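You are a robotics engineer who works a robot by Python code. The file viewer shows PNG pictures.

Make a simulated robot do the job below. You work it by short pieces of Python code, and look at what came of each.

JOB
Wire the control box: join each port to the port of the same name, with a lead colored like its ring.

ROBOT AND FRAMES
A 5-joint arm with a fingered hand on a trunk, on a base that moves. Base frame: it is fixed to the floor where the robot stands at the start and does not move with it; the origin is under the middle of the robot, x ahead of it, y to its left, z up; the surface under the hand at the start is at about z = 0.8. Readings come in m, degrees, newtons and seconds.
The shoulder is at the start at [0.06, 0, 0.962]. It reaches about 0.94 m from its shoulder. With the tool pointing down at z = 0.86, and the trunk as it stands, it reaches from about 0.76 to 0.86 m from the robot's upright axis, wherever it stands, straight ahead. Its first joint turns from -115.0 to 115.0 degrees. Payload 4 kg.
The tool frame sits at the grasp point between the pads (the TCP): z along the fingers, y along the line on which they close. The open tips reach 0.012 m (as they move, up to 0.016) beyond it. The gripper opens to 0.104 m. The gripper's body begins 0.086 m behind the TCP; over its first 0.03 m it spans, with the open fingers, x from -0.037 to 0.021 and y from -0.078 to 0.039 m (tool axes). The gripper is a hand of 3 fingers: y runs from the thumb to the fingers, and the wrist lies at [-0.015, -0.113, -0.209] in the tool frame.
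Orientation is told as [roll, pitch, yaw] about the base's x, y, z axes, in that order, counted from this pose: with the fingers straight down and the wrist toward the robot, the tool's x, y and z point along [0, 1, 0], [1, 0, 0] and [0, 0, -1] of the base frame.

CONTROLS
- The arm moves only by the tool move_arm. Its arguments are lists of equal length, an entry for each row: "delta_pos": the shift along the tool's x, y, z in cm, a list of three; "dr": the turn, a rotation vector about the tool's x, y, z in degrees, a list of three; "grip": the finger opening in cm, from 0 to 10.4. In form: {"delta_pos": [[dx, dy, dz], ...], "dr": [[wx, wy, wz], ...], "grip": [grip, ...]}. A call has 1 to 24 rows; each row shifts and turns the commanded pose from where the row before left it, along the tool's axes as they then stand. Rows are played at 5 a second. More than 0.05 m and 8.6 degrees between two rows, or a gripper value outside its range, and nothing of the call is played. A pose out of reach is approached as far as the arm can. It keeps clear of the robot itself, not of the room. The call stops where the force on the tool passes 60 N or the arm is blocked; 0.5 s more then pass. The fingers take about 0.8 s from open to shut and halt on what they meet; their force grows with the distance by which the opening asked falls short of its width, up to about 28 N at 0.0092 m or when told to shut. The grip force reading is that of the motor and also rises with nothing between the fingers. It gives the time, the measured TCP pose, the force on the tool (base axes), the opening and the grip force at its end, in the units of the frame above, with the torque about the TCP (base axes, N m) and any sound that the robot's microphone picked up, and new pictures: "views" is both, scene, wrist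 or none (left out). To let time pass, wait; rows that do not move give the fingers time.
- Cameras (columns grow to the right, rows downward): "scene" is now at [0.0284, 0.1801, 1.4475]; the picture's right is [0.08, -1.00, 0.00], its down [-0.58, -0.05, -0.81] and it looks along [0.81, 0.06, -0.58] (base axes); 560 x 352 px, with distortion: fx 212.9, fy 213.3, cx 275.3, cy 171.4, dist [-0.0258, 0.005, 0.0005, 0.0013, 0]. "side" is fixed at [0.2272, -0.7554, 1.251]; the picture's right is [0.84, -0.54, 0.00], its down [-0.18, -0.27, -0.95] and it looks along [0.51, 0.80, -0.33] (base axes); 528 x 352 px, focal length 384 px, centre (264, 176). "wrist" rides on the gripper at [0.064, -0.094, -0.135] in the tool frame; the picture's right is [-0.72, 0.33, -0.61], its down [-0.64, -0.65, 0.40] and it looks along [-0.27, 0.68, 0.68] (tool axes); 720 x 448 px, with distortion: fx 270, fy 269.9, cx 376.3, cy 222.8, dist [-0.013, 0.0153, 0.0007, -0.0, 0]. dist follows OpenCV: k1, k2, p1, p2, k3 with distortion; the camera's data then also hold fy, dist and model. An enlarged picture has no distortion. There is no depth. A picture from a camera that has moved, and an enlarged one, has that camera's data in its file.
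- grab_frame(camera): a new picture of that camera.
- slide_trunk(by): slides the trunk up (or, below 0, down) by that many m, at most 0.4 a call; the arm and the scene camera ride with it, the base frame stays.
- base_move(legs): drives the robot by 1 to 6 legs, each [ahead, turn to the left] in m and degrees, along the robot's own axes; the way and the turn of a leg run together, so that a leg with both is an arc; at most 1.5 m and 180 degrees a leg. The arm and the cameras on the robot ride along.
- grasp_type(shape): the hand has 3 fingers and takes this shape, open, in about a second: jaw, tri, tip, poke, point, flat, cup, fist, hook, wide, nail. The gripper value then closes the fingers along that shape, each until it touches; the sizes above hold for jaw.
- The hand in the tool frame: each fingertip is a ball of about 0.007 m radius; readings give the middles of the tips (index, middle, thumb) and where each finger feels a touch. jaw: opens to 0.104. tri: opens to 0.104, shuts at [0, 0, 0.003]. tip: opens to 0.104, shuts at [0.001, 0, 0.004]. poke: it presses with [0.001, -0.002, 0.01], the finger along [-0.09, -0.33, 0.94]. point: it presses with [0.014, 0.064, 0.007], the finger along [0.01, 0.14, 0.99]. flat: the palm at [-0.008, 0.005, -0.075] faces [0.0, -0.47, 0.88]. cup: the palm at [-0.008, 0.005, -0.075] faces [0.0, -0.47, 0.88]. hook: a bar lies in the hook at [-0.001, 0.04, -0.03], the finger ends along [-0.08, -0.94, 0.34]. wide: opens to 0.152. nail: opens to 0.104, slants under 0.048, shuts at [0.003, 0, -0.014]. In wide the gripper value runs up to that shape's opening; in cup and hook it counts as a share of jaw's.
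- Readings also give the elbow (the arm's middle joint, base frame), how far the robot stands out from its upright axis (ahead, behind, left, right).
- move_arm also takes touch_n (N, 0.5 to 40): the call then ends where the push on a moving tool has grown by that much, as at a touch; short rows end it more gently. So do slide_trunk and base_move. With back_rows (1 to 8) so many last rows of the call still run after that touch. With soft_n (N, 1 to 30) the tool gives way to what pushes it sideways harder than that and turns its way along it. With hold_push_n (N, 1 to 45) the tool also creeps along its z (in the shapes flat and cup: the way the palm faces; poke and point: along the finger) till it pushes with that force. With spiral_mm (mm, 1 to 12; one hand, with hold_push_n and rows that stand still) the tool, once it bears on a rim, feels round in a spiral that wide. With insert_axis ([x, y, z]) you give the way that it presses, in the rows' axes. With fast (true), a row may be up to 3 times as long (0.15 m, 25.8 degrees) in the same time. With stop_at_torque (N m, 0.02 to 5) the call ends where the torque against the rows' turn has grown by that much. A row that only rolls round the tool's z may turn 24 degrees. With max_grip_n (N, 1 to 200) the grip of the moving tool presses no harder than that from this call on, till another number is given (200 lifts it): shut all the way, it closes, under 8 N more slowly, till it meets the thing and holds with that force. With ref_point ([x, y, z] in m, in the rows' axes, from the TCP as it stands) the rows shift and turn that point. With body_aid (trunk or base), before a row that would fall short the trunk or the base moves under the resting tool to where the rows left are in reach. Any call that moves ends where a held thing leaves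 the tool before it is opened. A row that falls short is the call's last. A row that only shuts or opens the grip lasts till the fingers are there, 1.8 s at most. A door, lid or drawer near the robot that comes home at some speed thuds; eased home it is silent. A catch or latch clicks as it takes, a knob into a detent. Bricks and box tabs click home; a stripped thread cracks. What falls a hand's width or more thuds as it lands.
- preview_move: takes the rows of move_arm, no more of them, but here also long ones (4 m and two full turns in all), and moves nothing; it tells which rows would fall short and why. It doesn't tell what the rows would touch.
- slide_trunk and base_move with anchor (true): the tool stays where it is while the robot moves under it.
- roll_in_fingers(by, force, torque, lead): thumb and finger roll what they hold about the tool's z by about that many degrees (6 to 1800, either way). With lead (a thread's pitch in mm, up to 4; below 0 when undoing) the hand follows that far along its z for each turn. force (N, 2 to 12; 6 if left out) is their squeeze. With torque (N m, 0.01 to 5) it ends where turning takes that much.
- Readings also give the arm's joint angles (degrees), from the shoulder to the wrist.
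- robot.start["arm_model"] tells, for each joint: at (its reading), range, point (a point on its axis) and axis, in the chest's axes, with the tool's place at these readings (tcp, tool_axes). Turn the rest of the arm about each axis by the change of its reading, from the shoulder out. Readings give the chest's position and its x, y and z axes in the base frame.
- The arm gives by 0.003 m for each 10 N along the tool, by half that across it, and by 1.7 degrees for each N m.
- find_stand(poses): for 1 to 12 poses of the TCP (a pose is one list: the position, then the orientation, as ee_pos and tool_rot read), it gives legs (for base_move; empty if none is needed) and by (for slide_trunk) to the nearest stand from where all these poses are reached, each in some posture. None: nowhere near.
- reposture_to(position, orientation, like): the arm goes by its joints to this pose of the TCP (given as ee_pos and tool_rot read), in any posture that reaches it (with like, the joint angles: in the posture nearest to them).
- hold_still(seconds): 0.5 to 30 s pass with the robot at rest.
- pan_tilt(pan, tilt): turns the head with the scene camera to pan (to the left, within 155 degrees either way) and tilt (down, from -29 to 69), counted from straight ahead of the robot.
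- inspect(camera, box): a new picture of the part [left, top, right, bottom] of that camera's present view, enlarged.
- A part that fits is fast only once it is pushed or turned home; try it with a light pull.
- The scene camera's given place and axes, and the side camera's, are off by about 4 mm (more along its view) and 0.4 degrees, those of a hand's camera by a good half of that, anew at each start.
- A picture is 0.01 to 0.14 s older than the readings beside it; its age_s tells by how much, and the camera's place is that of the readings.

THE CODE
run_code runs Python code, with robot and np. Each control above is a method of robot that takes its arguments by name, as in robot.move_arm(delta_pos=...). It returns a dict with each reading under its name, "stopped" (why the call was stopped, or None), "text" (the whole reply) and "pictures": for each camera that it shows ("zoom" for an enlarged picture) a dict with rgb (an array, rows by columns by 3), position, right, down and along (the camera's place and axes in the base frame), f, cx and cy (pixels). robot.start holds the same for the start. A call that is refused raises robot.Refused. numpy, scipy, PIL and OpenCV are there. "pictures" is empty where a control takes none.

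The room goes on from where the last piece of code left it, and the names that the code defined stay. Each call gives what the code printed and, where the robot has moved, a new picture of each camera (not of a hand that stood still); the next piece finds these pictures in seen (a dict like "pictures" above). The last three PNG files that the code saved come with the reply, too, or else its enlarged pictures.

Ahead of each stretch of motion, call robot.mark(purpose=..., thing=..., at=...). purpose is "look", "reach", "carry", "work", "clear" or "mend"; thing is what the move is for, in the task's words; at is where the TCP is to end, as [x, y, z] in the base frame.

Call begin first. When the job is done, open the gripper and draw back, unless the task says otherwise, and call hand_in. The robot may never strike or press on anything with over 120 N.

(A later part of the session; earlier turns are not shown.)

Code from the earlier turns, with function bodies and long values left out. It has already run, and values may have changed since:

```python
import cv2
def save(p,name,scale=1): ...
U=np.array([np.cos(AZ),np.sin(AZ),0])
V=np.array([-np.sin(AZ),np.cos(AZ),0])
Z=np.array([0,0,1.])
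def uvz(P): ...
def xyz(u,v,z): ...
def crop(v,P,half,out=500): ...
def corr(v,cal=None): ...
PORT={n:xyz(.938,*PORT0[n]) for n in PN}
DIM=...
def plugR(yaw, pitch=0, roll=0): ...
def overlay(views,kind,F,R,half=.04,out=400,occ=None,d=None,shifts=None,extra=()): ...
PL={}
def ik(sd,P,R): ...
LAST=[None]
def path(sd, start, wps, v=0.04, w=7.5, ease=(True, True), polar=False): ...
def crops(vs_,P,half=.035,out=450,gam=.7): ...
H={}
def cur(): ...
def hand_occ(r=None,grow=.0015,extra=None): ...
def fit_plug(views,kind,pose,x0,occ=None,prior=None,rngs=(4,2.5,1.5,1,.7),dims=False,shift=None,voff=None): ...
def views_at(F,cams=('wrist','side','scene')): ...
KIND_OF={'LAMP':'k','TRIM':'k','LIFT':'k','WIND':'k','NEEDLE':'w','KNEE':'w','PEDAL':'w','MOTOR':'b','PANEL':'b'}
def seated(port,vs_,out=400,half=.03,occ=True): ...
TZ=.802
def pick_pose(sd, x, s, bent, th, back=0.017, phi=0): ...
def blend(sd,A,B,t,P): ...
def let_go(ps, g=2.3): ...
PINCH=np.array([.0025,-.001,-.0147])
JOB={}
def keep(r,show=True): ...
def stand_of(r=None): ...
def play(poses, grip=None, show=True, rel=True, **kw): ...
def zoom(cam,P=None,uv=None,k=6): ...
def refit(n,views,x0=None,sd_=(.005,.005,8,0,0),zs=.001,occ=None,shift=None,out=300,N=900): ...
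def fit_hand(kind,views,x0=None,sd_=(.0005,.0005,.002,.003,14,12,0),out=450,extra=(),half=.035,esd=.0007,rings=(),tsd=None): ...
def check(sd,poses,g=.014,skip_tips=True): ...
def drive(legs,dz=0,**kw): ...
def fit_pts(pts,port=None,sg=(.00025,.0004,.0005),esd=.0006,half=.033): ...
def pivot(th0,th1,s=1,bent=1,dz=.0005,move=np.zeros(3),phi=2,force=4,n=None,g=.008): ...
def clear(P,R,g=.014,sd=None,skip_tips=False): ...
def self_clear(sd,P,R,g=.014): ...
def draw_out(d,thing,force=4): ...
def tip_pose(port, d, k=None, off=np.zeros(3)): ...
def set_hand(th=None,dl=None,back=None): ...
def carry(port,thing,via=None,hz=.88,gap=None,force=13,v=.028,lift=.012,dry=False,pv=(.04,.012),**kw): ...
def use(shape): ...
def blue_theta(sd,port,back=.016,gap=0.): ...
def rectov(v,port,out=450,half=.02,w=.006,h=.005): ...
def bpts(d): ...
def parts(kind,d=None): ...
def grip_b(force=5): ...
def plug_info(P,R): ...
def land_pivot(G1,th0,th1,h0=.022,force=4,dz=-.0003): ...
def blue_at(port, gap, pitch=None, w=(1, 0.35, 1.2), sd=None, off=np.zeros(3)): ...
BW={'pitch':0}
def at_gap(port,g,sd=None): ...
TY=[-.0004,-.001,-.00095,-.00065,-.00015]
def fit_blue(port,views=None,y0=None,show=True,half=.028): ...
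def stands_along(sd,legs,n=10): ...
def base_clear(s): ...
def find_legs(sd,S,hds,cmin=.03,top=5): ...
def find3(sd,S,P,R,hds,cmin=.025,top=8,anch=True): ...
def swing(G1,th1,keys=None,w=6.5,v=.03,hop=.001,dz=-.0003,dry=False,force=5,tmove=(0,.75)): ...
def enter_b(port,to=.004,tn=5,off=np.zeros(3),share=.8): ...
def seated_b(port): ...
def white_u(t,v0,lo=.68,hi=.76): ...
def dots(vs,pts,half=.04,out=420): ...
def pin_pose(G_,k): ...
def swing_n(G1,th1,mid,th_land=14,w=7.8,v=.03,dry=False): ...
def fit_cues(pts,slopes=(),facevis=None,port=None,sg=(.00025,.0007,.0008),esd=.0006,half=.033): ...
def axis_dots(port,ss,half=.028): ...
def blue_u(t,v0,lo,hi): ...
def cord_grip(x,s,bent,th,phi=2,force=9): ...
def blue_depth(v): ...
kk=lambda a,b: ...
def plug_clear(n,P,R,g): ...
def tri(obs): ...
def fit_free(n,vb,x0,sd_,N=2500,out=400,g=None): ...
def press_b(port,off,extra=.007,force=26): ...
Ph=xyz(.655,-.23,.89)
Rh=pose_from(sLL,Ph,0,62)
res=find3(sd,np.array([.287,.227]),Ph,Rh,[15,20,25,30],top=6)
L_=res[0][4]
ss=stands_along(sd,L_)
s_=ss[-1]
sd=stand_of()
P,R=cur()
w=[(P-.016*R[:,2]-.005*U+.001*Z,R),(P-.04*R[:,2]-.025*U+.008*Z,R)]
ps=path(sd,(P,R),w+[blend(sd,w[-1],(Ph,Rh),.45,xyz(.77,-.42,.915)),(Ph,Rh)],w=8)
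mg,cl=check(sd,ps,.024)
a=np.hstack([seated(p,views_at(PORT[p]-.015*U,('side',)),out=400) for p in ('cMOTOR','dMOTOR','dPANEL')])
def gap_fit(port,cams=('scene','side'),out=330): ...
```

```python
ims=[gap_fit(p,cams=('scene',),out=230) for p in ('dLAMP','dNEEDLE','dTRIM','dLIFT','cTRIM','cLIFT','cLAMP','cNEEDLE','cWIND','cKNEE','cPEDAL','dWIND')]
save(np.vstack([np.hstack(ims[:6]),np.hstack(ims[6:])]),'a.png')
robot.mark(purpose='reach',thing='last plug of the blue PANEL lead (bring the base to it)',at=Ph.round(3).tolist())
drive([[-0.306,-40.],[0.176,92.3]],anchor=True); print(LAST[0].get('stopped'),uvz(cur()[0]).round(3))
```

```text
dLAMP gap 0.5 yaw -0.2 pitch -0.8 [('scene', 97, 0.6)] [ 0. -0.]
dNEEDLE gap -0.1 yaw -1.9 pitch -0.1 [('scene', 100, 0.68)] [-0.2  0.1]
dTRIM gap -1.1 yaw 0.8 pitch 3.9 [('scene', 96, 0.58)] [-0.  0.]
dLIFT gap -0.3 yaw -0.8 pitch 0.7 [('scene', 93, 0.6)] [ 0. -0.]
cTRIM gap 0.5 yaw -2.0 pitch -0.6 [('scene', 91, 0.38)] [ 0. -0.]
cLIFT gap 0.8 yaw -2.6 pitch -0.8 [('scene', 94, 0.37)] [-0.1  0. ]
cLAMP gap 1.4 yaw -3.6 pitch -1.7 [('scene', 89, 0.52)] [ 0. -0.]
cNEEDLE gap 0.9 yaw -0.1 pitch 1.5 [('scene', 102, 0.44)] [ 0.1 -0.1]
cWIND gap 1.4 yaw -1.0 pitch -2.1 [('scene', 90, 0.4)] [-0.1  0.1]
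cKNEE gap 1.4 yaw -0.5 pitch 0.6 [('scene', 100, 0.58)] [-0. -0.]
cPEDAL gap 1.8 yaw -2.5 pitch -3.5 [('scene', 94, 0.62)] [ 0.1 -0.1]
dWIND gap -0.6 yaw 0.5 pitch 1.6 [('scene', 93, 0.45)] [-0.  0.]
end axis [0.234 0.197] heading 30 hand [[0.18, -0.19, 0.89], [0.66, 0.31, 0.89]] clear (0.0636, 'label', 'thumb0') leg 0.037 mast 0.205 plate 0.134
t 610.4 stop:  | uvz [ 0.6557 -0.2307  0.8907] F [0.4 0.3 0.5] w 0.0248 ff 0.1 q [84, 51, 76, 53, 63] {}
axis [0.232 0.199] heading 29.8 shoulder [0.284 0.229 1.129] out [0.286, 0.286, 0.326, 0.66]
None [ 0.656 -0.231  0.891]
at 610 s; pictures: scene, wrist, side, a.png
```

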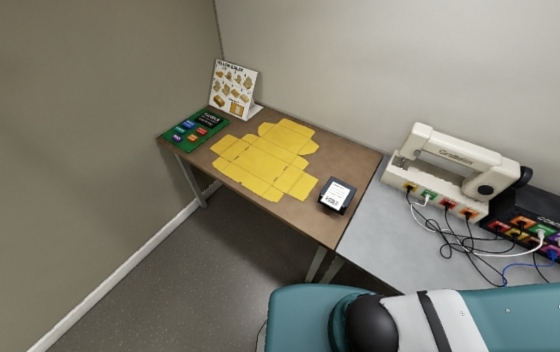

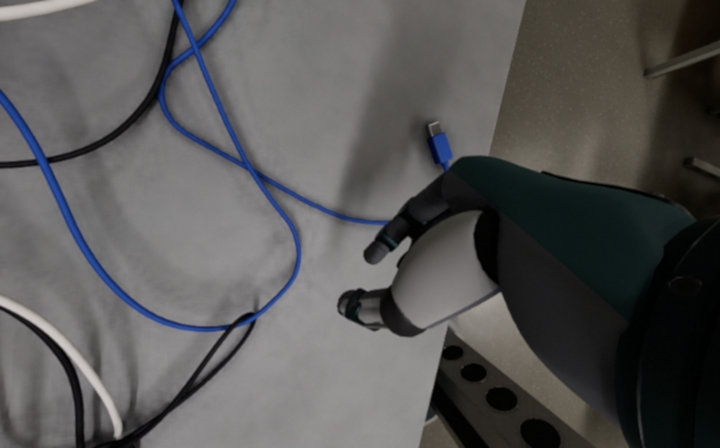

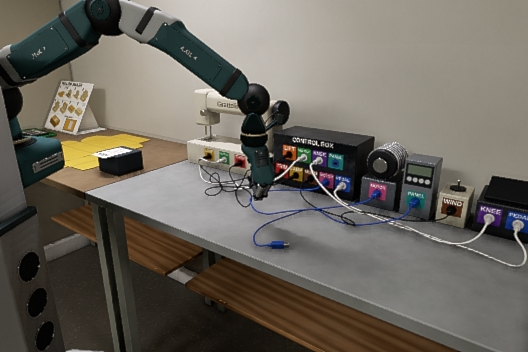

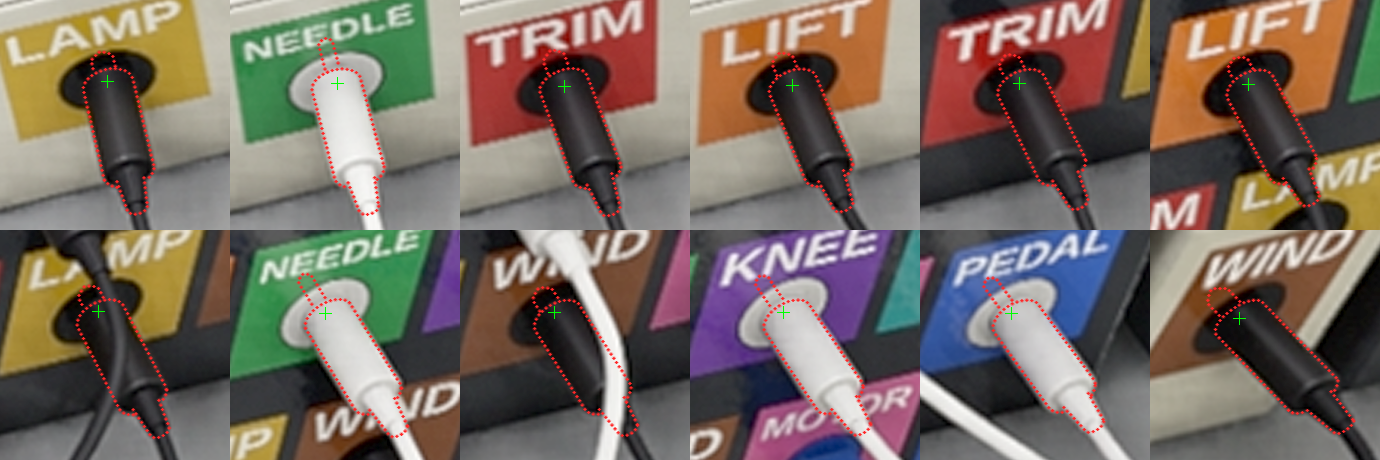

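```python
robot.mark(purpose='look',thing='the last plug and the control box',at=cur()[0].round(3).tolist())
keep(robot.pan_tilt(pan=-68,tilt=44),False)
sd=stand_of(); c=xyz(.58,-.355,TZ+.006); vb=[corr(zoom(cam,c,k=6)) for cam in ('wrist','side')]
im=refit('b2a',vb,sd_=(.004,.004,6,0,0),N=1500,out=400,occ=hand_occ(grow=.0005))
print(blue_theta(sd,'cPANEL',back=.017)[0])
P,R=cur(); JOB.update(n='b2a',mode=(1,1,56,.0162,0)); Pg,Rg,dl=pick_pose(sd,PL['b2a'],*JOB['mode']); print('dl',dl); top=(Pg+.045*Z+.004*U+.004*V,Rg)
ps=path(sd,(P,R),[blend(sd,(P,R),top,.6,xyz(.605,-.315,.885)),top,(Pg+.013*Z,Rg)],w=8); mg,cl=check(sd,ps,.034); assert mg>1 and cl>0
robot.mark(purpose='reach',thing='last plug of the blue PANEL lead',at=Pg.round(3).tolist())
r=play(ps,3.4)
vb=[corr(zoom(cam,c,k=5 if cam=='wrist' else 6)) for cam in ('wrist','side','scene')]
im2=refit('b2a',vb[:1],sd_=(.002,.002,3,0,0),N=800,out=400,occ=hand_occ(grow=.0005),zs=.0003); save(np.hstack([im,im2,crops(vb[2:],c,half=.04,out=400)]),'a.png')
```

```text
b2a [  0.5914  -0.364  -54.0077   0.8019  -0.4389] [('wrist', 192, 0.59), ('side', 204, 0.76)] moved [1.3 0.6]
52.13783712401535
dl 29.935104885992725
rows 12 margin 16 clear (0.0167, 'table', 'thumb2') at row 11 body 0.124 end q [ 96.  61. 105. -49.  68.]
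t 615.0 stop:  | uvz [ 0.5794 -0.3499  0.8228] F [0.4 0.3 0.5] w 0.0335 ff 0.1 q [96, 61, 105, -49, 68] {}
b2a [  0.5899  -0.3627 -52.8862   0.802   -0.105 ] [('wrist', 129, 0.84)] moved [-1.5  1.4]
at 615 s; pictures: scene, wrist, side, a.png
```

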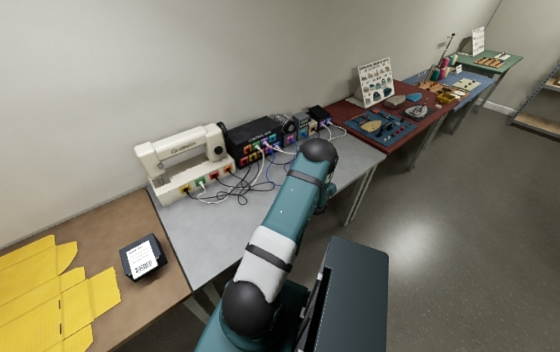

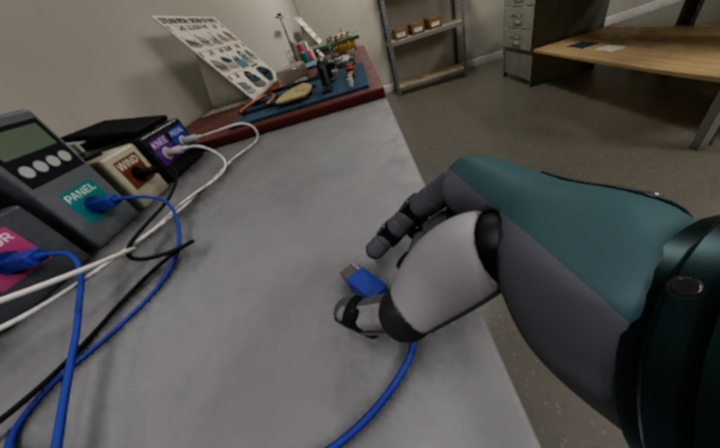

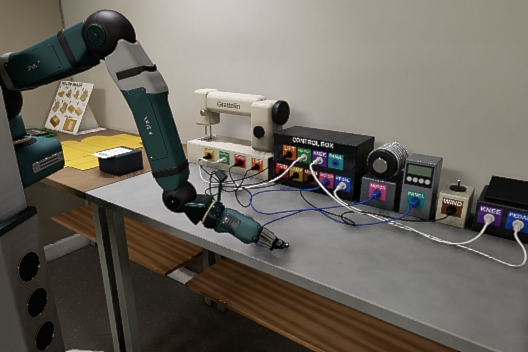

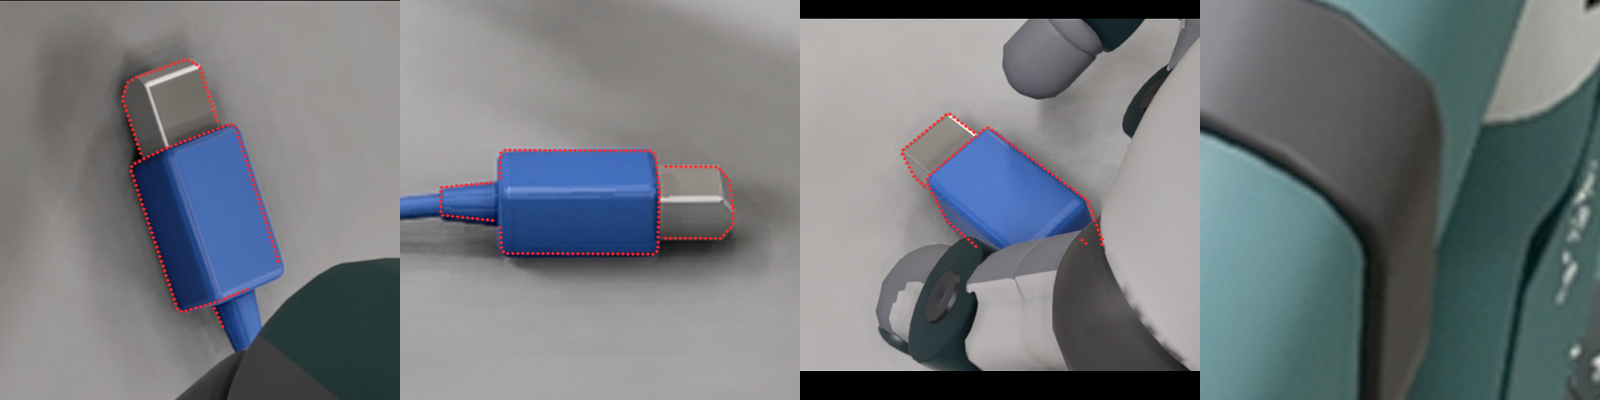

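```python
PL['b2a'][:3]=[.5903,-.3632,-53.2]; Pg,Rg,dl=pick_pose(sd,PL['b2a'],*JOB['mode'])
r=play([(Pg+h*1e-3*Z,Rg) for h in (9.5,6.5,4,2,.7,-.5,-1.7,-3)],None,show=False,touch_n=2.5); P,R=cur(); tz=(P+np.array(r['fingertips'])@R.T)[[0,2],2]; print('down:',(r['stopped'] or 'no touch')[:20],tz.round(4),r.get('touch'),(uvz(P-Pg)*1e3).round(1))
if tz.min()<.811:
    r=play([(P+.0008*Z,R)],0,max_grip_n=12); print(r['fingertips'])
    H['kind']='b'; H['x']=np.r_[0,0,0,.0162,56,12,0]; JOB['port']=None
    P,R=cur(); JOB['views']=views_at(P+R@PINCH,('wrist','side'))
    im=fit_hand('b',JOB['views'],sd_=(.0005,.0005,.001,.002,5,15,5),out=450); print(plug_info(*cur())); save(im,'a.png')
```

```text
down: stopped in row 8: th [0.8075 0.808 ] [[-0.0057, 0.0253, 0.0113], None, [-0.0053, -0.0269, 0.0108]] [ 1.3  0.6 -0.1]
t 617.8 stop:  | uvz [ 0.5792 -0.3484  0.8098] F [0.2 0.  0.5] w 0.0257 ff 0.1 q [96, 63, 104, -50, 68] {'touch': [[-0.0052, 0.0201, 0.0112], None, None]}
[[0.0006, 0.0187, 0.0041], [-0.0089, -0.004, -0.0483], [0.0018, -0.0198, 0.0031]]
in hand: off [-2.4  0.4] back 14.0 th 57.8 dl 29.4 roll 2.5 [('wrist', 153, 0.9), ('side', 128, 0.45)] e [ 0.3 -0.9 -0.4]
yaw -53 pitch -1 roll 2 low 0.802
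at 618 s; pictures: scene, wrist, side, a.png
```

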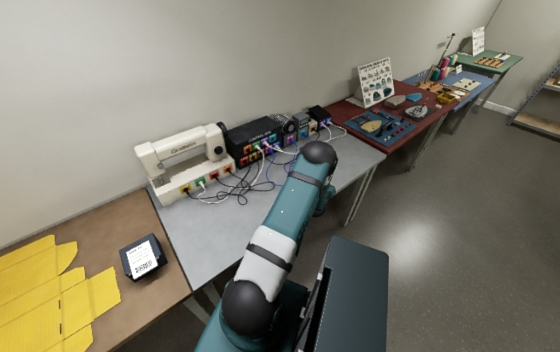

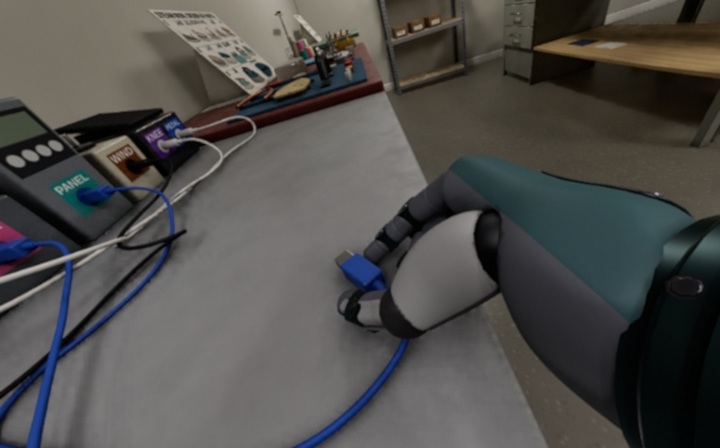

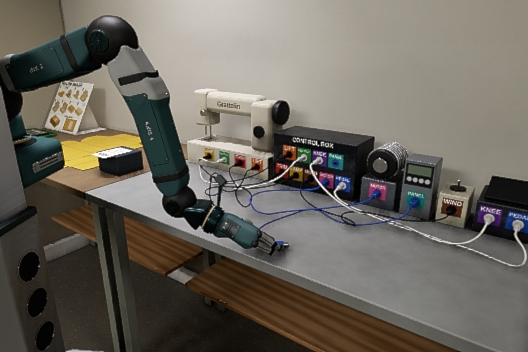

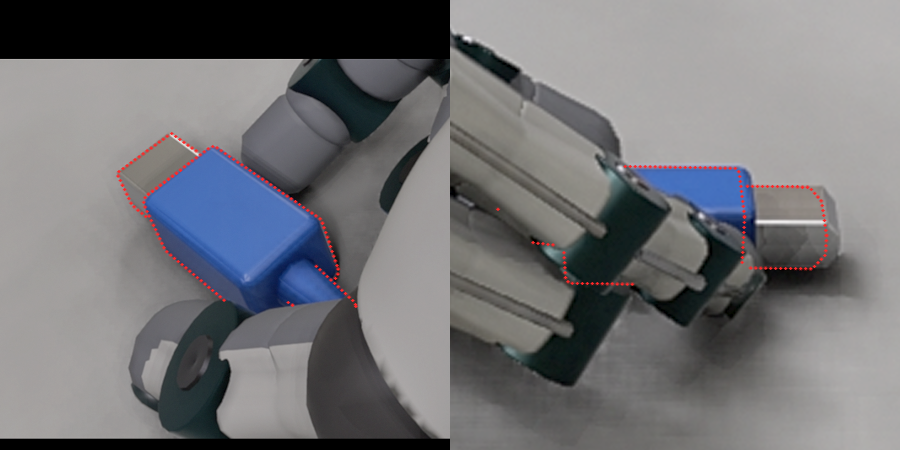

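```python
P,R=cur(); r=play([(P+.0008*Z,R)],0,show=False,max_grip_n=12)
r=keep(robot.move_arm(delta_pos=[[0,0,0]],dr=[[0,0,0]],grip=[0],max_grip_n=12)); print(r['fingertips'])
H['x']=np.r_[0,0,0,.0162,56,12,0]
P,R=cur(); JOB['views']=views_at(P+R@PINCH,('wrist','side'))
im=fit_hand('b',JOB['views'],sd_=(.0005,.0005,.001,.002,5,15,5),out=450); print(plug_info(*cur())); save(im,'a.png')
```

```text
t 619.4 stop:  | uvz [ 0.5801 -0.3483  0.8112] F [0.3 0.3 0.8] w 0.0156 ff 12.2 q [96, 62, 104, -50, 68] {'mean force': [0.18, 0.27, 0.08], 'touch': [[0.0012, 0.0068, 0.0039], None, [-0.0012, -0.0086, 0.0011]]}
[[0.0013, 0.0122, 0.0028], [-0.0093, -0.0028, -0.057], [-0.0006, -0.0148, 0.0021]]
in hand: off [-1.  -1.5] back 17.4 th 57.3 dl 7.7 roll 1.4 [('wrist', 137, 0.9), ('side', 139, 0.75)] e [ 0.3 -0.5  0.3]
yaw -32 pitch -1 roll 2 low 0.802
at 619 s; pictures: scene, wrist, side, a.png
```

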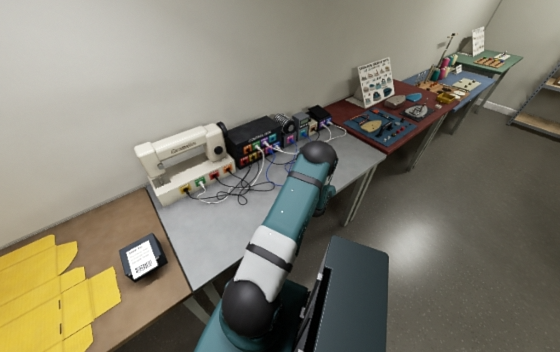

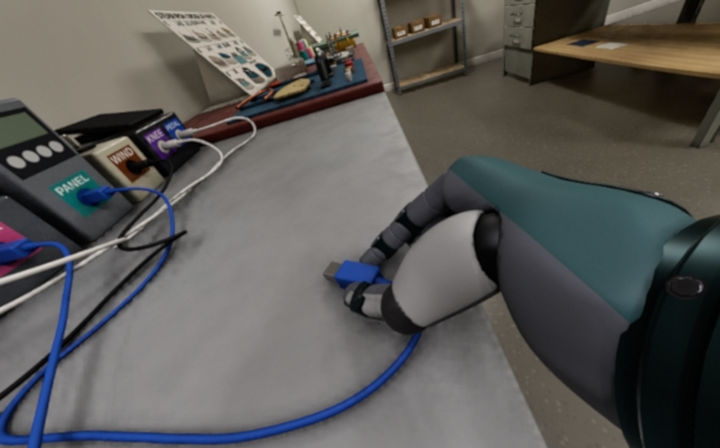

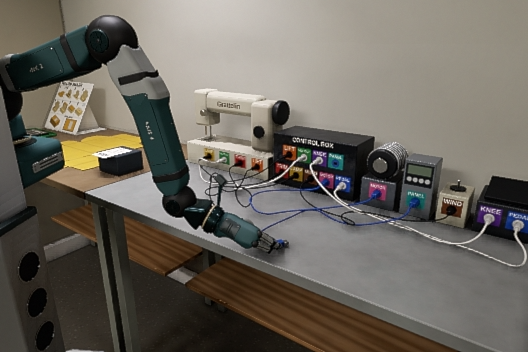

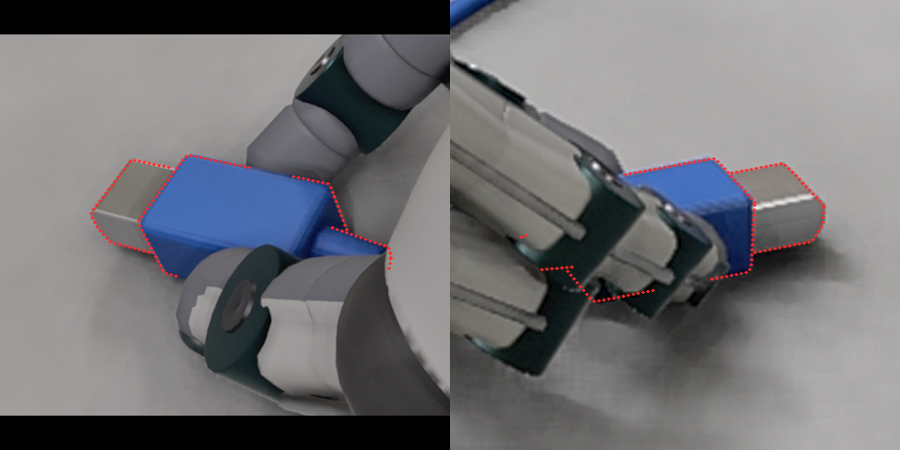

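```python
robot.mark(purpose='carry',thing='blue plug to the control box PANEL port',at=blue_theta(sd,'cPANEL')[1].round(3).tolist())
r=pivot(56,47,dz=-.0006,phi=0,force=9,g=.015,move=.004*U); print(r['fingertips'])
H['x'][4:7]=[50,5,1]; P,R=cur(); JOB['views']=views_at(P+R@PINCH,('wrist','side'))
a=fit_hand('b',JOB['views'],sd_=(.0005,.0005,.001,.002,6,6,4),out=400); print(plug_info(*cur()),blue_at('cPANEL',.005,pitch=-1)[2]); save(a,'a.png')
```

```text
rows 3 margin 16 clear (0.0048, 'table', 'thumb2') at row 0 body 0.148 end q [ 96.  59. 103. -39.  61.]
t 620.4 stop:  | uvz [ 0.5836 -0.3488  0.8116] F [-0.1 -0.9 -0.2] w 0.0148 ff 9.2 q [96, 59, 103, -40, 61] {'touch': [[0.0008, 0.0074, 0.0037], None, [-0.0003, -0.009, 0.0022]]}
[[0.0007, 0.0115, 0.0039], [-0.0097, -0.0012, -0.0583], [0.0004, -0.0156, 0.0023]]
in hand: off [-1.5 -0.3] back 17.1 th 51.6 dl 9.0 roll 1.9 [('wrist', 142, 0.89), ('side', 119, 0.73)] e [ 0.4 -1.  -0. ]
yaw -29 pitch -4 roll 1 low 0.802 [-6.7986 -1.0002 -1.9208]
at 620 s; pictures: scene, wrist, side, a.png
```

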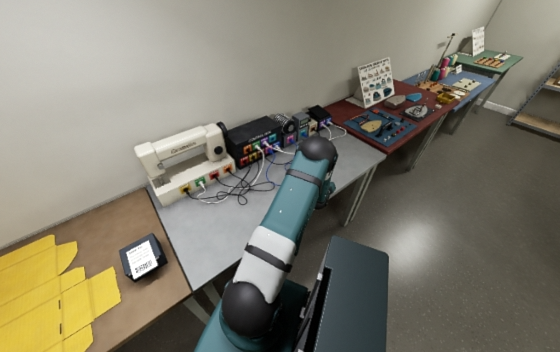

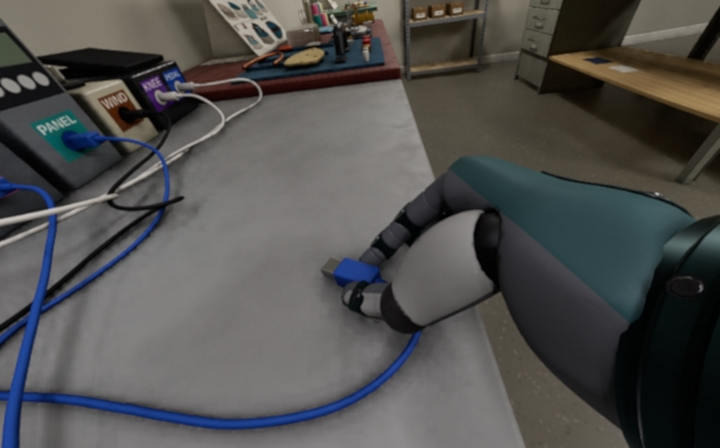

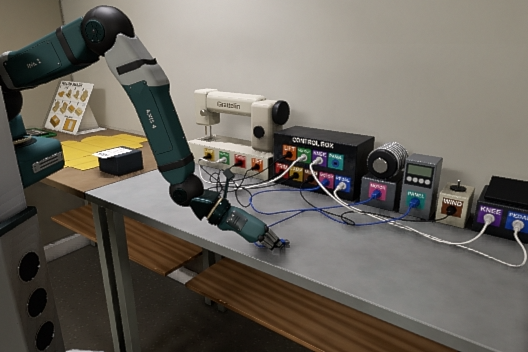

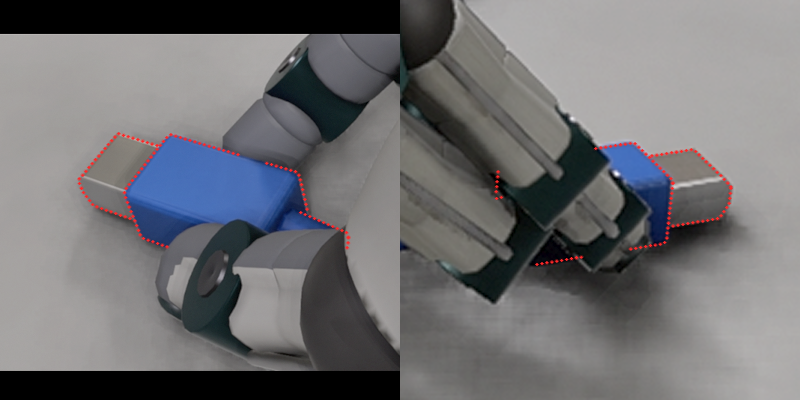

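```python
H['x'][4:7]=[50,4,1]; set_hand(); BW['pitch']=-1
im=carry('cPANEL','blue plug to the control box PANEL port',via=[(xyz(.605,-.35,.865),.2),(xyz(.70,-.34,.92),.6),(xyz(.80,-.33,.94),.9)],lift=0,force=25,pv=(.025,.012),gap=.024,sd_=(.0005,.0005,.001,.002,8,8,4)); save(im,'a.png'); print(LAST[0]['fingertips'])
```

```text
seated: margin 39 (0.0148, 'cbox', 'index3')
rows 16 margin 16 clear (0.0169, 'table', 'thumb2') at row 0 body 0.139 end q [ 75.  65.  65. -10.  61.]
t 624.0 stop:  | uvz [ 0.8939 -0.3217  0.9135] F [ 0.   0.  -1.2] w 0.012 ff 25.6 q [74, 65, 65, -9, 61] {'touch': [[0.0013, 0.0078, 0.0033], None, [0.0001, -0.009, 0.0027]]}
ring off by mm [1.2 0.7] quality 1.00; in hand: off [-0.3  0.1] back 15.4 th 48.4 dl 0.5 roll 0.7 [('wrist', 140, 0.56), ('side', 47, 0.62)] e [1.  0.  0.6]
tip-port uvz mm [-11.2   2.5   1.6] face gap 24.2 yaw 0.7 pitch 0.4 roll -1.0
[[0.001, 0.0104, 0.0042], [-0.008, -0.0028, -0.0592], [0.0004, -0.0125, 0.0018]]
at 624 s; pictures: scene, wrist, side, a.png
```

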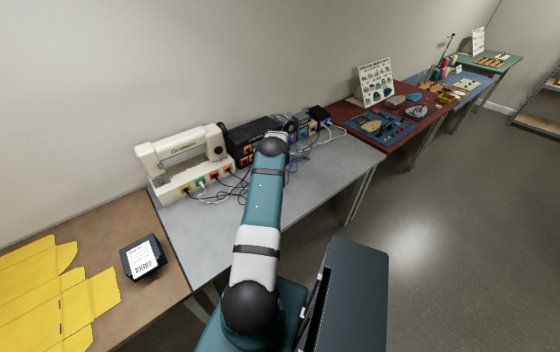

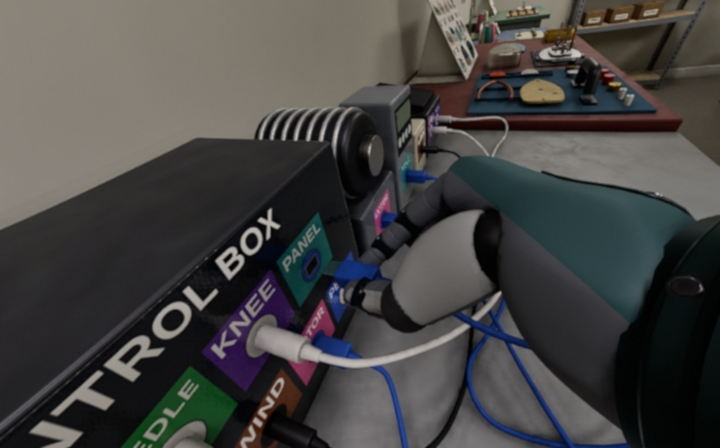

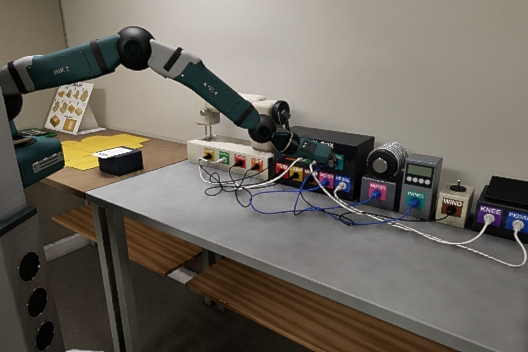

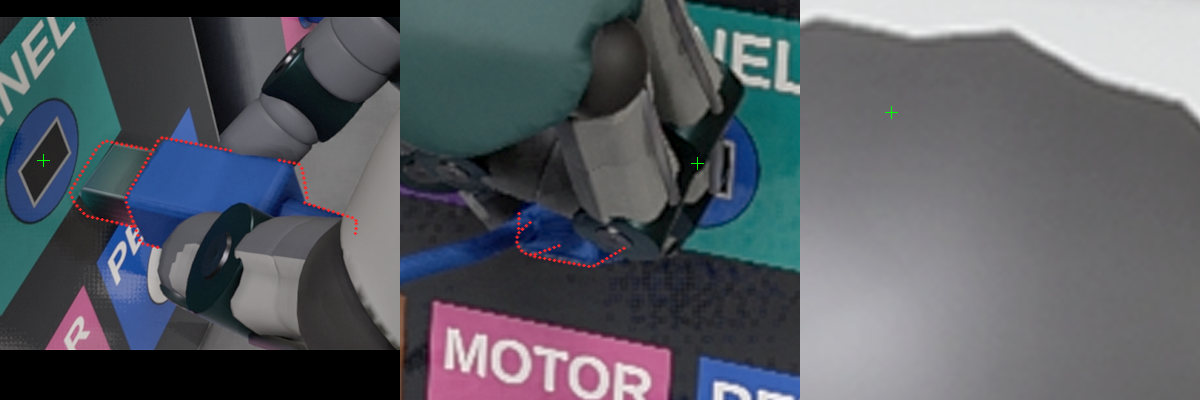

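```python
P,R=cur(); cen=P+R@(H['F']-.003*H['B'][:,0]); vw=corr(zoom('wrist',cen,k=5)); JOB['views']=[vw,JOB['views'][1]]
c0=crop(vw,cen,.03*vw.f/((cen-vw.c)@vw.R[:,2]),900); c0.name='wrist'
im=np.clip((c0.rgb/255.)**.55*255,0,255).astype(np.uint8).copy()
for x in range(0,900,50): cv2.line(im,(x,0),(x,8),(255,255,0)); cv2.line(im,(0,x),(8,x),(255,255,0))
save(im,'a.png'); print(DIM['b'])
```

```text
[0.0075 0.0272 0.0058 0.013  0.0065 0.004 ]
at 624 s; pictures: a.png
```

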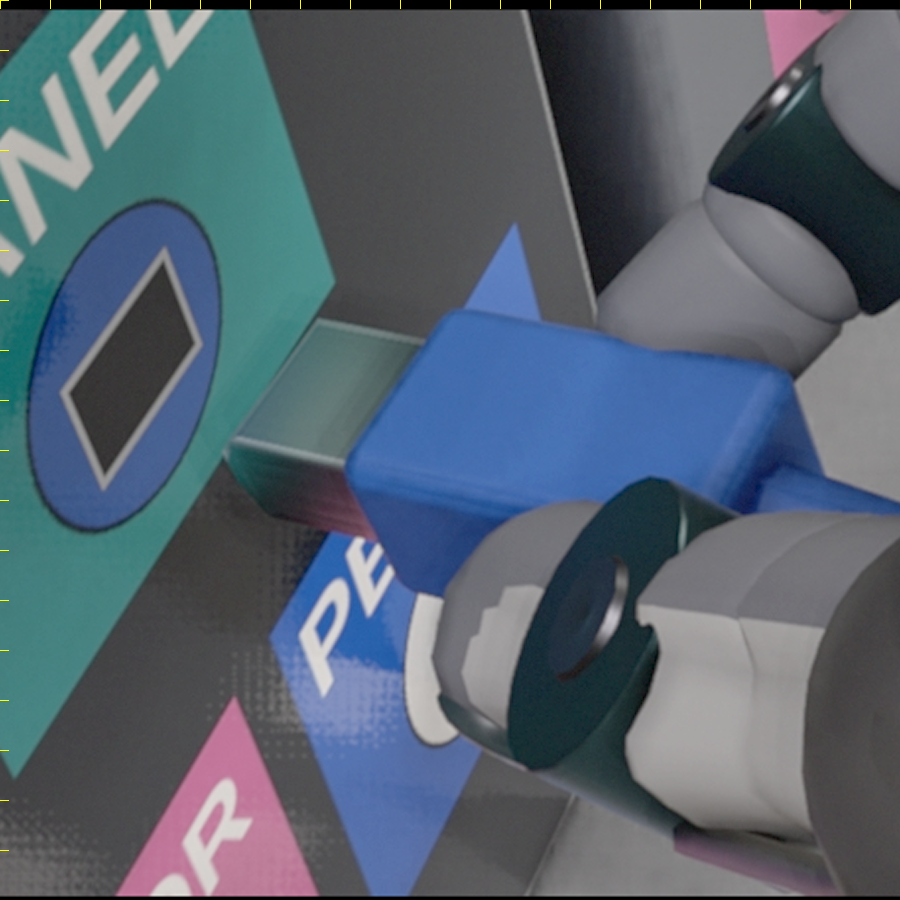

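```python
JOB['cr']=[c0]; 
pts=[(0,(11,5.7,3.9),(238,438)),(0,(11,-5.7,3.9),(320,321)),(0,(11,5.7,-3.9),(268,513)),(0,(-.2,7.2,6.2),(347,468)),(0,(-.2,-7.2,6.2),(455,310)),(0,(-.2,7.2,-6.2),(408,588)),(0,(-27,-7.2,6.2),(788,374))]
a=fit_pts(pts); TY.clear()
b=fit_blue('cPANEL'); save(np.hstack([cv2.resize(a[:,:450],(700,700)),b,cv2.resize(a[:,450:],(700,700))[:, 150:550]]),'a.png')
for pt in (0,-1,1): print(pt,blue_at('cPANEL',.013,pitch=pt)[2])
```

```text
in hand: off [-1.2 -1.6] back 16.9 th 55.7 dl 6.0 roll 0.8 e [0.9 0.1 0.7] res [-1.   1.   0.7 -0.1  1.8  0.4 -1.1 -0.3 -0.8 -0.4 -1.4 -0.8  1.6  0.3 -0.6 -0.4]
tip-port uvz mm [-10.4  -1.4  -3.8] face gap 23.3 yaw -5.0 pitch -6.7 roll -1.6
y0 -0.60 off [-0.  -0.5] back 16.2 th 57.9 dl 6.8 roll 1.2 [('wrist', 133, 0.76)]
ring [1.2 0.7] q 1.00 e [1.1 0.1 0.8]
tip-port uvz mm [-10.6  -1.3  -3.5] face gap 23.3 yaw -5.9 pitch -8.8 roll -1.6
0 [-8.0899 -0.0002 -1.9079]
-1 [-7.8616 -1.0002 -1.834 ]
1 [-8.3064  0.9998 -1.9798]
at 624 s; pictures: a.png
```

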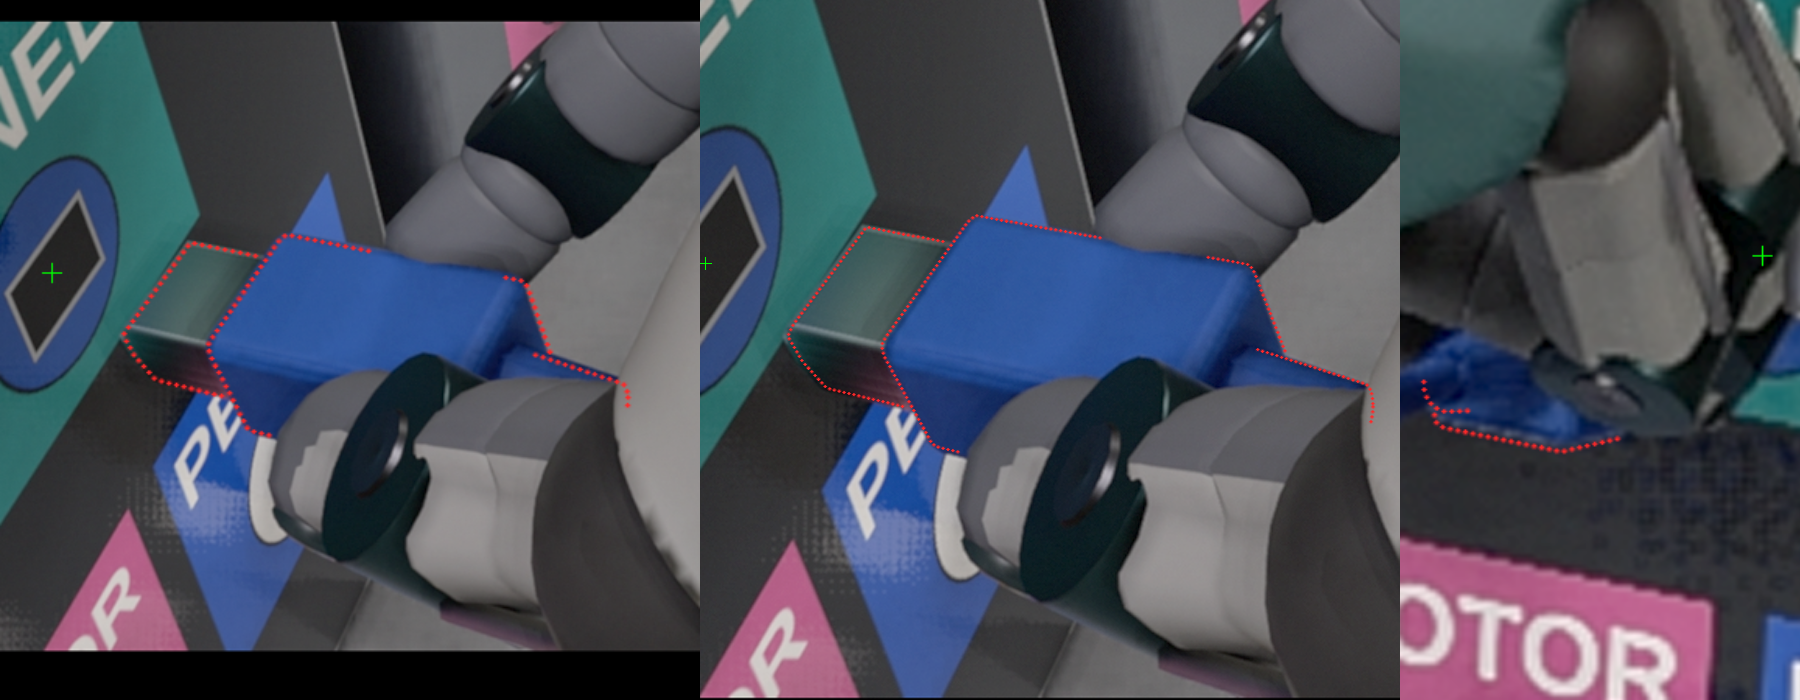

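```python
H['x'][4:6]=[57,6.4]; set_hand(); sd=stand_of(); BW['pitch']=-1
robot.mark(purpose='work',thing='push the plug into the control box PANEL port',at=at_gap('cPANEL',.001)[0].round(3).tolist())
ps=path(sd,cur(),[at_gap('cPANEL',.017)],v=.006,w=3); mg,cl=check(sd,ps,.012); assert mg>1 and cl>.002
r=play(ps,0,max_grip_n=15); print(r['fingertips']); TY.clear()
im=fit_blue('cPANEL'); save(im,'a.png'); print(blue_at('cPANEL',.013,pitch=-1)[2])
```

```text
rows 5 margin 37 clear (0.0142, 'cKNEE', 'thumb3') at row 4 body 0.238 end q [ 74.  67.  66. -18.  65.]
t 625.4 stop:  | uvz [ 0.9    -0.3199  0.9127] F [-0.4 -0.2  0.8] w 0.0127 ff 15.1 q [74, 67, 66, -18, 65] {'touch': [[0.0042, 0.0072, 0.0036], None, [0.0007, -0.0086, 0.0019]]}
[[0.005, 0.011, 0.0041], [-0.008, -0.0028, -0.0592], [-0.0003, -0.0141, 0.0016]]
y0 -0.70 off [-0.   0.3] back 17.1 th 64.0 dl 4.7 roll -0.4 [('wrist', 154, 0.42)]
ring [0.9 0.3] q 0.77 e [0.7 0.1 0.5]
tip-port uvz mm [-3.6  0.5 -3.2] face gap 16.4 yaw -6.0 pitch -8.1 roll -4.0
[-8.2756 -1.0002 -1.5773]
at 625 s; pictures: scene, wrist, side, a.png
```

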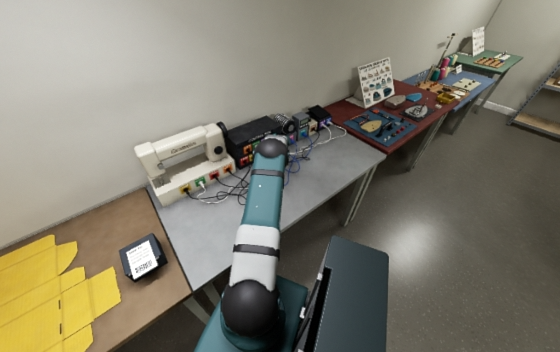

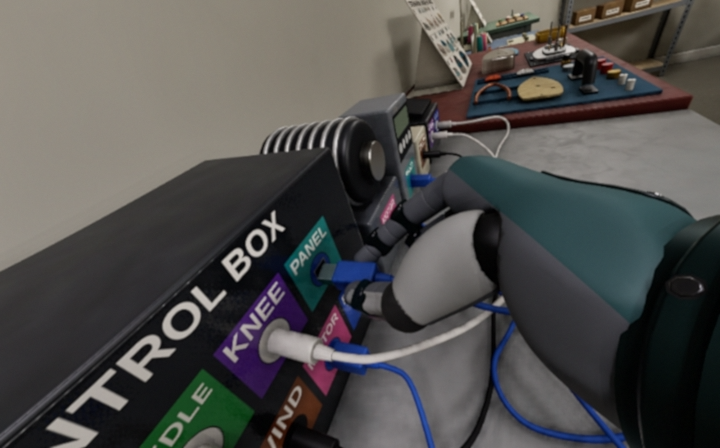

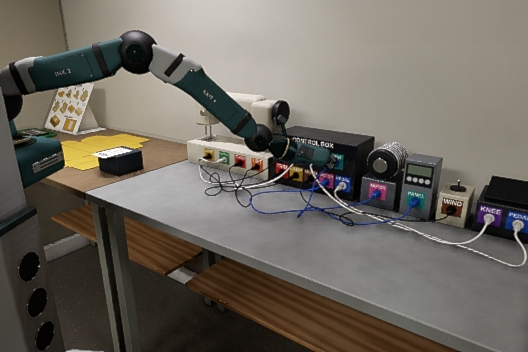

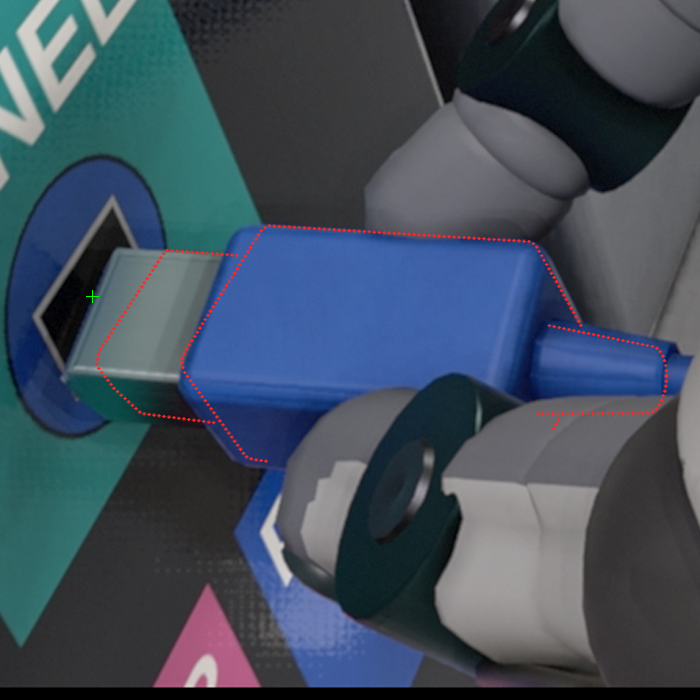

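```python
P,R=cur(); cen=P+R@(H['F']-.003*H['B'][:,0]); vw=corr(zoom('wrist',cen,k=5)); vsd=corr(zoom('side',cen,k=6)); JOB['views']=[vw,vsd]
c0=crop(vw,cen,.03*vw.f/((cen-vw.c)@vw.R[:,2]),900); c0.name='wrist'; c1=crop(vsd,cen-.012*U,.03*vsd.f/((cen-vsd.c)@vsd.R[:,2]),600); c1.name='side'; JOB['cr']=[c0,c1]
def ticks(c,g=.55):
    im=np.clip((c.rgb/255.)**g*255,0,255).astype(np.uint8).copy()
    for x in range(0,im.shape[0],50): cv2.line(im,(x,0),(x,8),(255,255,0)); cv2.line(im,(0,x),(8,x),(255,255,0))
    return im
save(ticks(c0),'a.png'); save(ticks(c1),'b.png')
```

```text
at 625 s; pictures: a.png, b.png
```

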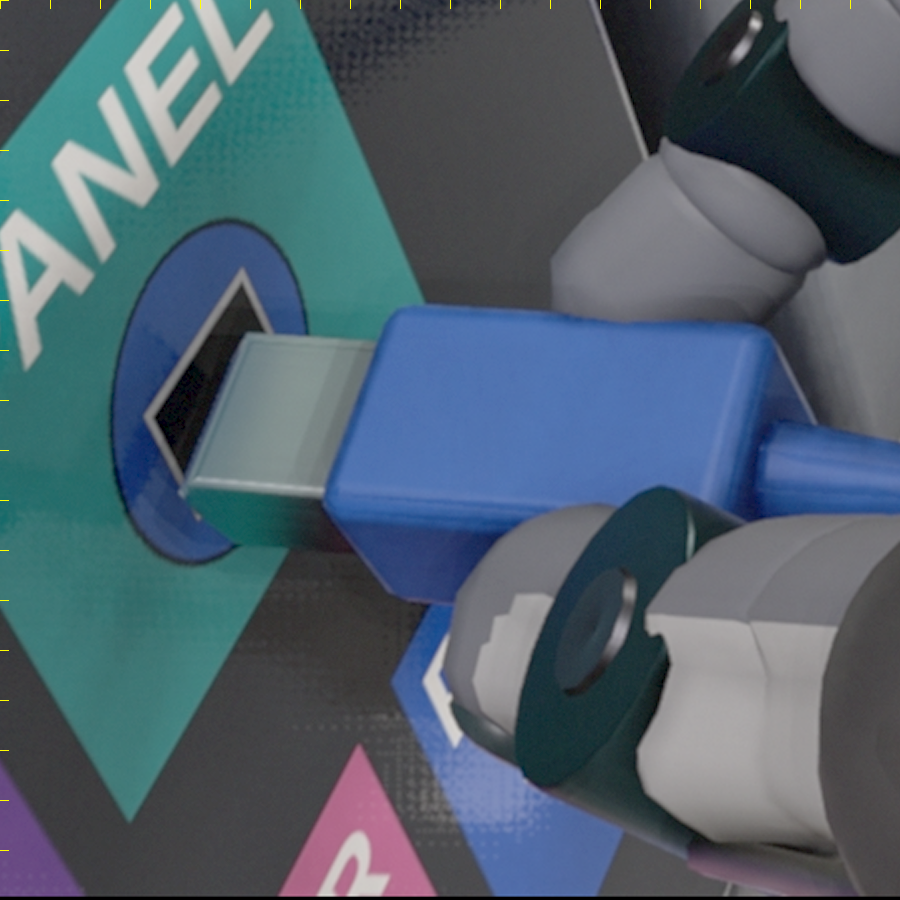

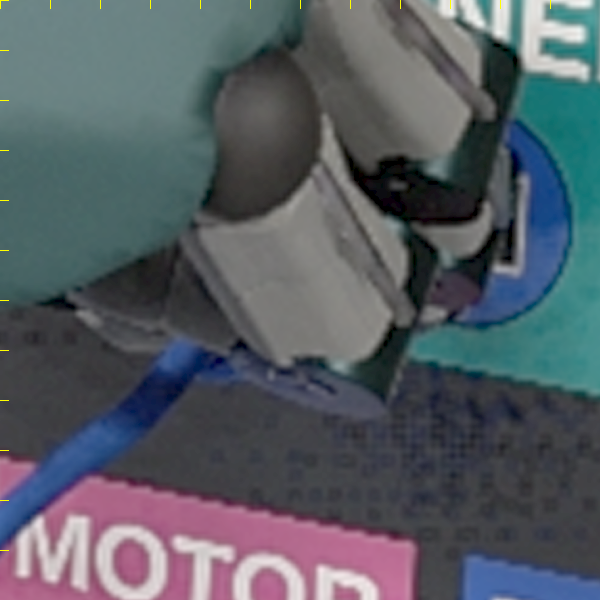

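```python
H['x'][4:7]=[57,0,-8]; set_hand()
pts=[(0,(11,5.7,3.9),(193,484)),(0,(11,-5.7,3.9),(247,334)),(0,(11,5.7,-3.9),(235,544)),(0,(-.2,7.2,6.2),(327,500)),(0,(-.2,-7.2,6.2),(399,309)),(0,(-.2,7.2,-6.2),(394,596)),(0,(-27,-7.2,6.2),(764,329))]
a=fit_pts(pts)
b=fit_blue('cPANEL'); save(np.hstack([b,cv2.resize(a[:,450:],(700,700))]),'a.png')
for pt in (None,0,-1): print(pt,blue_at('cPANEL',.013,pitch=pt)[2])
```

```text
in hand: off [-1.4 -2.2] back 16.7 th 54.3 dl -3.9 roll -8.5 e [-0. -0. -0.] res [-0.5  0.3  1.1  0.8  1.  -0.2 -1.4  0.1 -1.8 -0.3 -0.6 -0.5  2.1  0.1]
tip-port uvz mm [-3.8  4.4  0.2] face gap 16.7 yaw 3.1 pitch 1.2 roll -11.5
y0 -0.70 off [-0.   0.5] back 16.9 th 55.3 dl -3.1 roll -7.8 [('wrist', 168, 0.8)]
tip-port uvz mm [-4.1  4.7  0.8] face gap 17.1 yaw 2.2 pitch 0.2 roll -10.8
None [-0.6887 -2.5557 -0.2066]
0 [-1.6579 -0.0001 -0.5126]
-1 [-1.2919 -1.0001 -0.3949]
at 625 s; pictures: a.png
```

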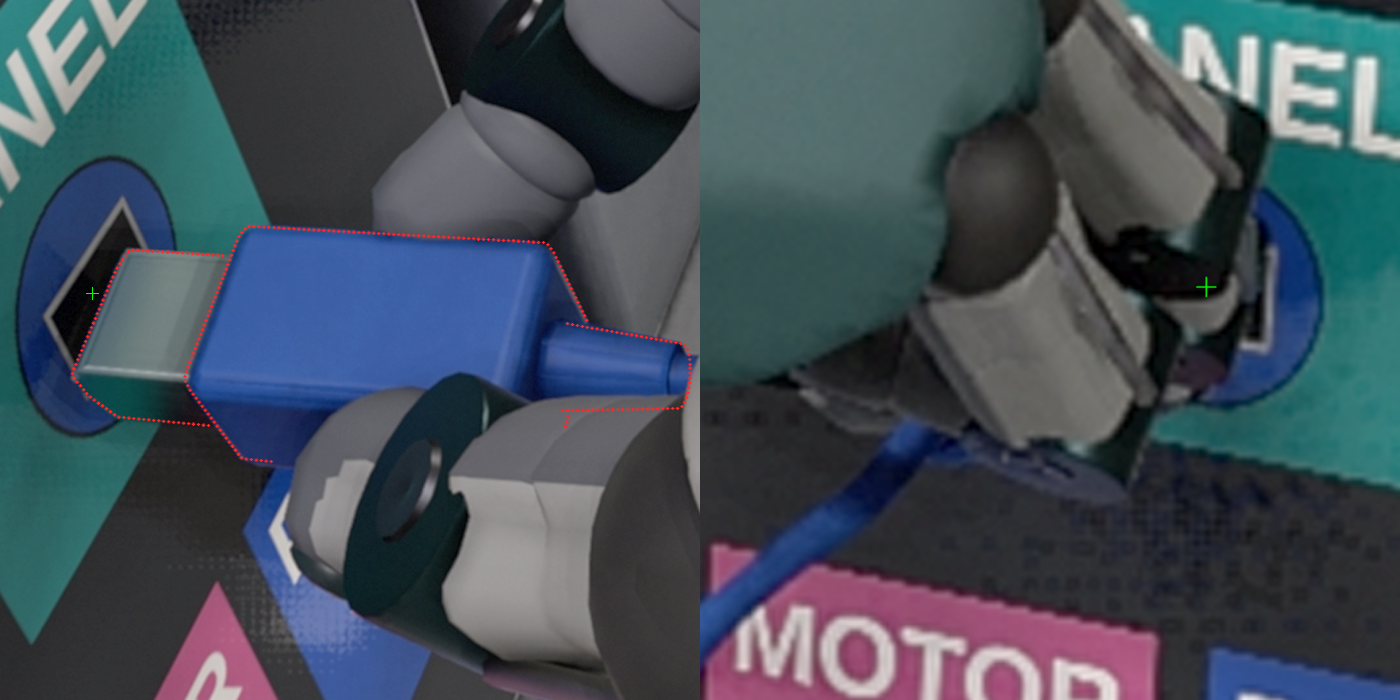

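```python
H['e']=.0009*U+.0001*V+.0007*Z; sd=stand_of(); BW['pitch']=-.5
ps=path(sd,cur(),[at_gap('cPANEL',.0172)],v=.006,w=3.5); mg,cl=check(sd,ps,.012); assert mg>1 and cl>.002
r=play(ps,0,max_grip_n=24); print(r['fingertips']); TY.clear()
im=fit_blue('cPANEL'); save(im,'a.png'); print(blue_at('cPANEL',.013,pitch=-1)[2])
```

```text
rows 6 margin 38 clear (0.0149, 'cKNEE', 'thumb3') at row 0 body 0.238 end q [74. 67. 63. -7. 73.]
t 627.1 stop:  | uvz [ 0.8991 -0.3224  0.9117] F [-0.1 -0.2 -0.7] w 0.0105 ff 23.9 q [74, 66, 63, -7, 73] {'touch': [[0.0009, 0.007, 0.0045], None, [0.0017, -0.0086, 0.0019]]}
[[0.0004, 0.0109, 0.0037], [-0.008, -0.0028, -0.0592], [0.0033, -0.0146, 0.0024]]
y0 -0.80 off [-0.  -0.5] back 17.6 th 55.8 dl 7.2 roll 8.8 [('wrist', 136, 0.67)]
ring [0.5 0.4] q 0.88 e [ 0.4 -0.1  0.4]
tip-port uvz mm [-4.4 -5.2 -2. ] face gap 17.1 yaw -11.7 pitch -2.3 roll 15.6
[-5.4119 -1.0001 -1.0819]
at 627 s; pictures: scene, wrist, side, a.png
```

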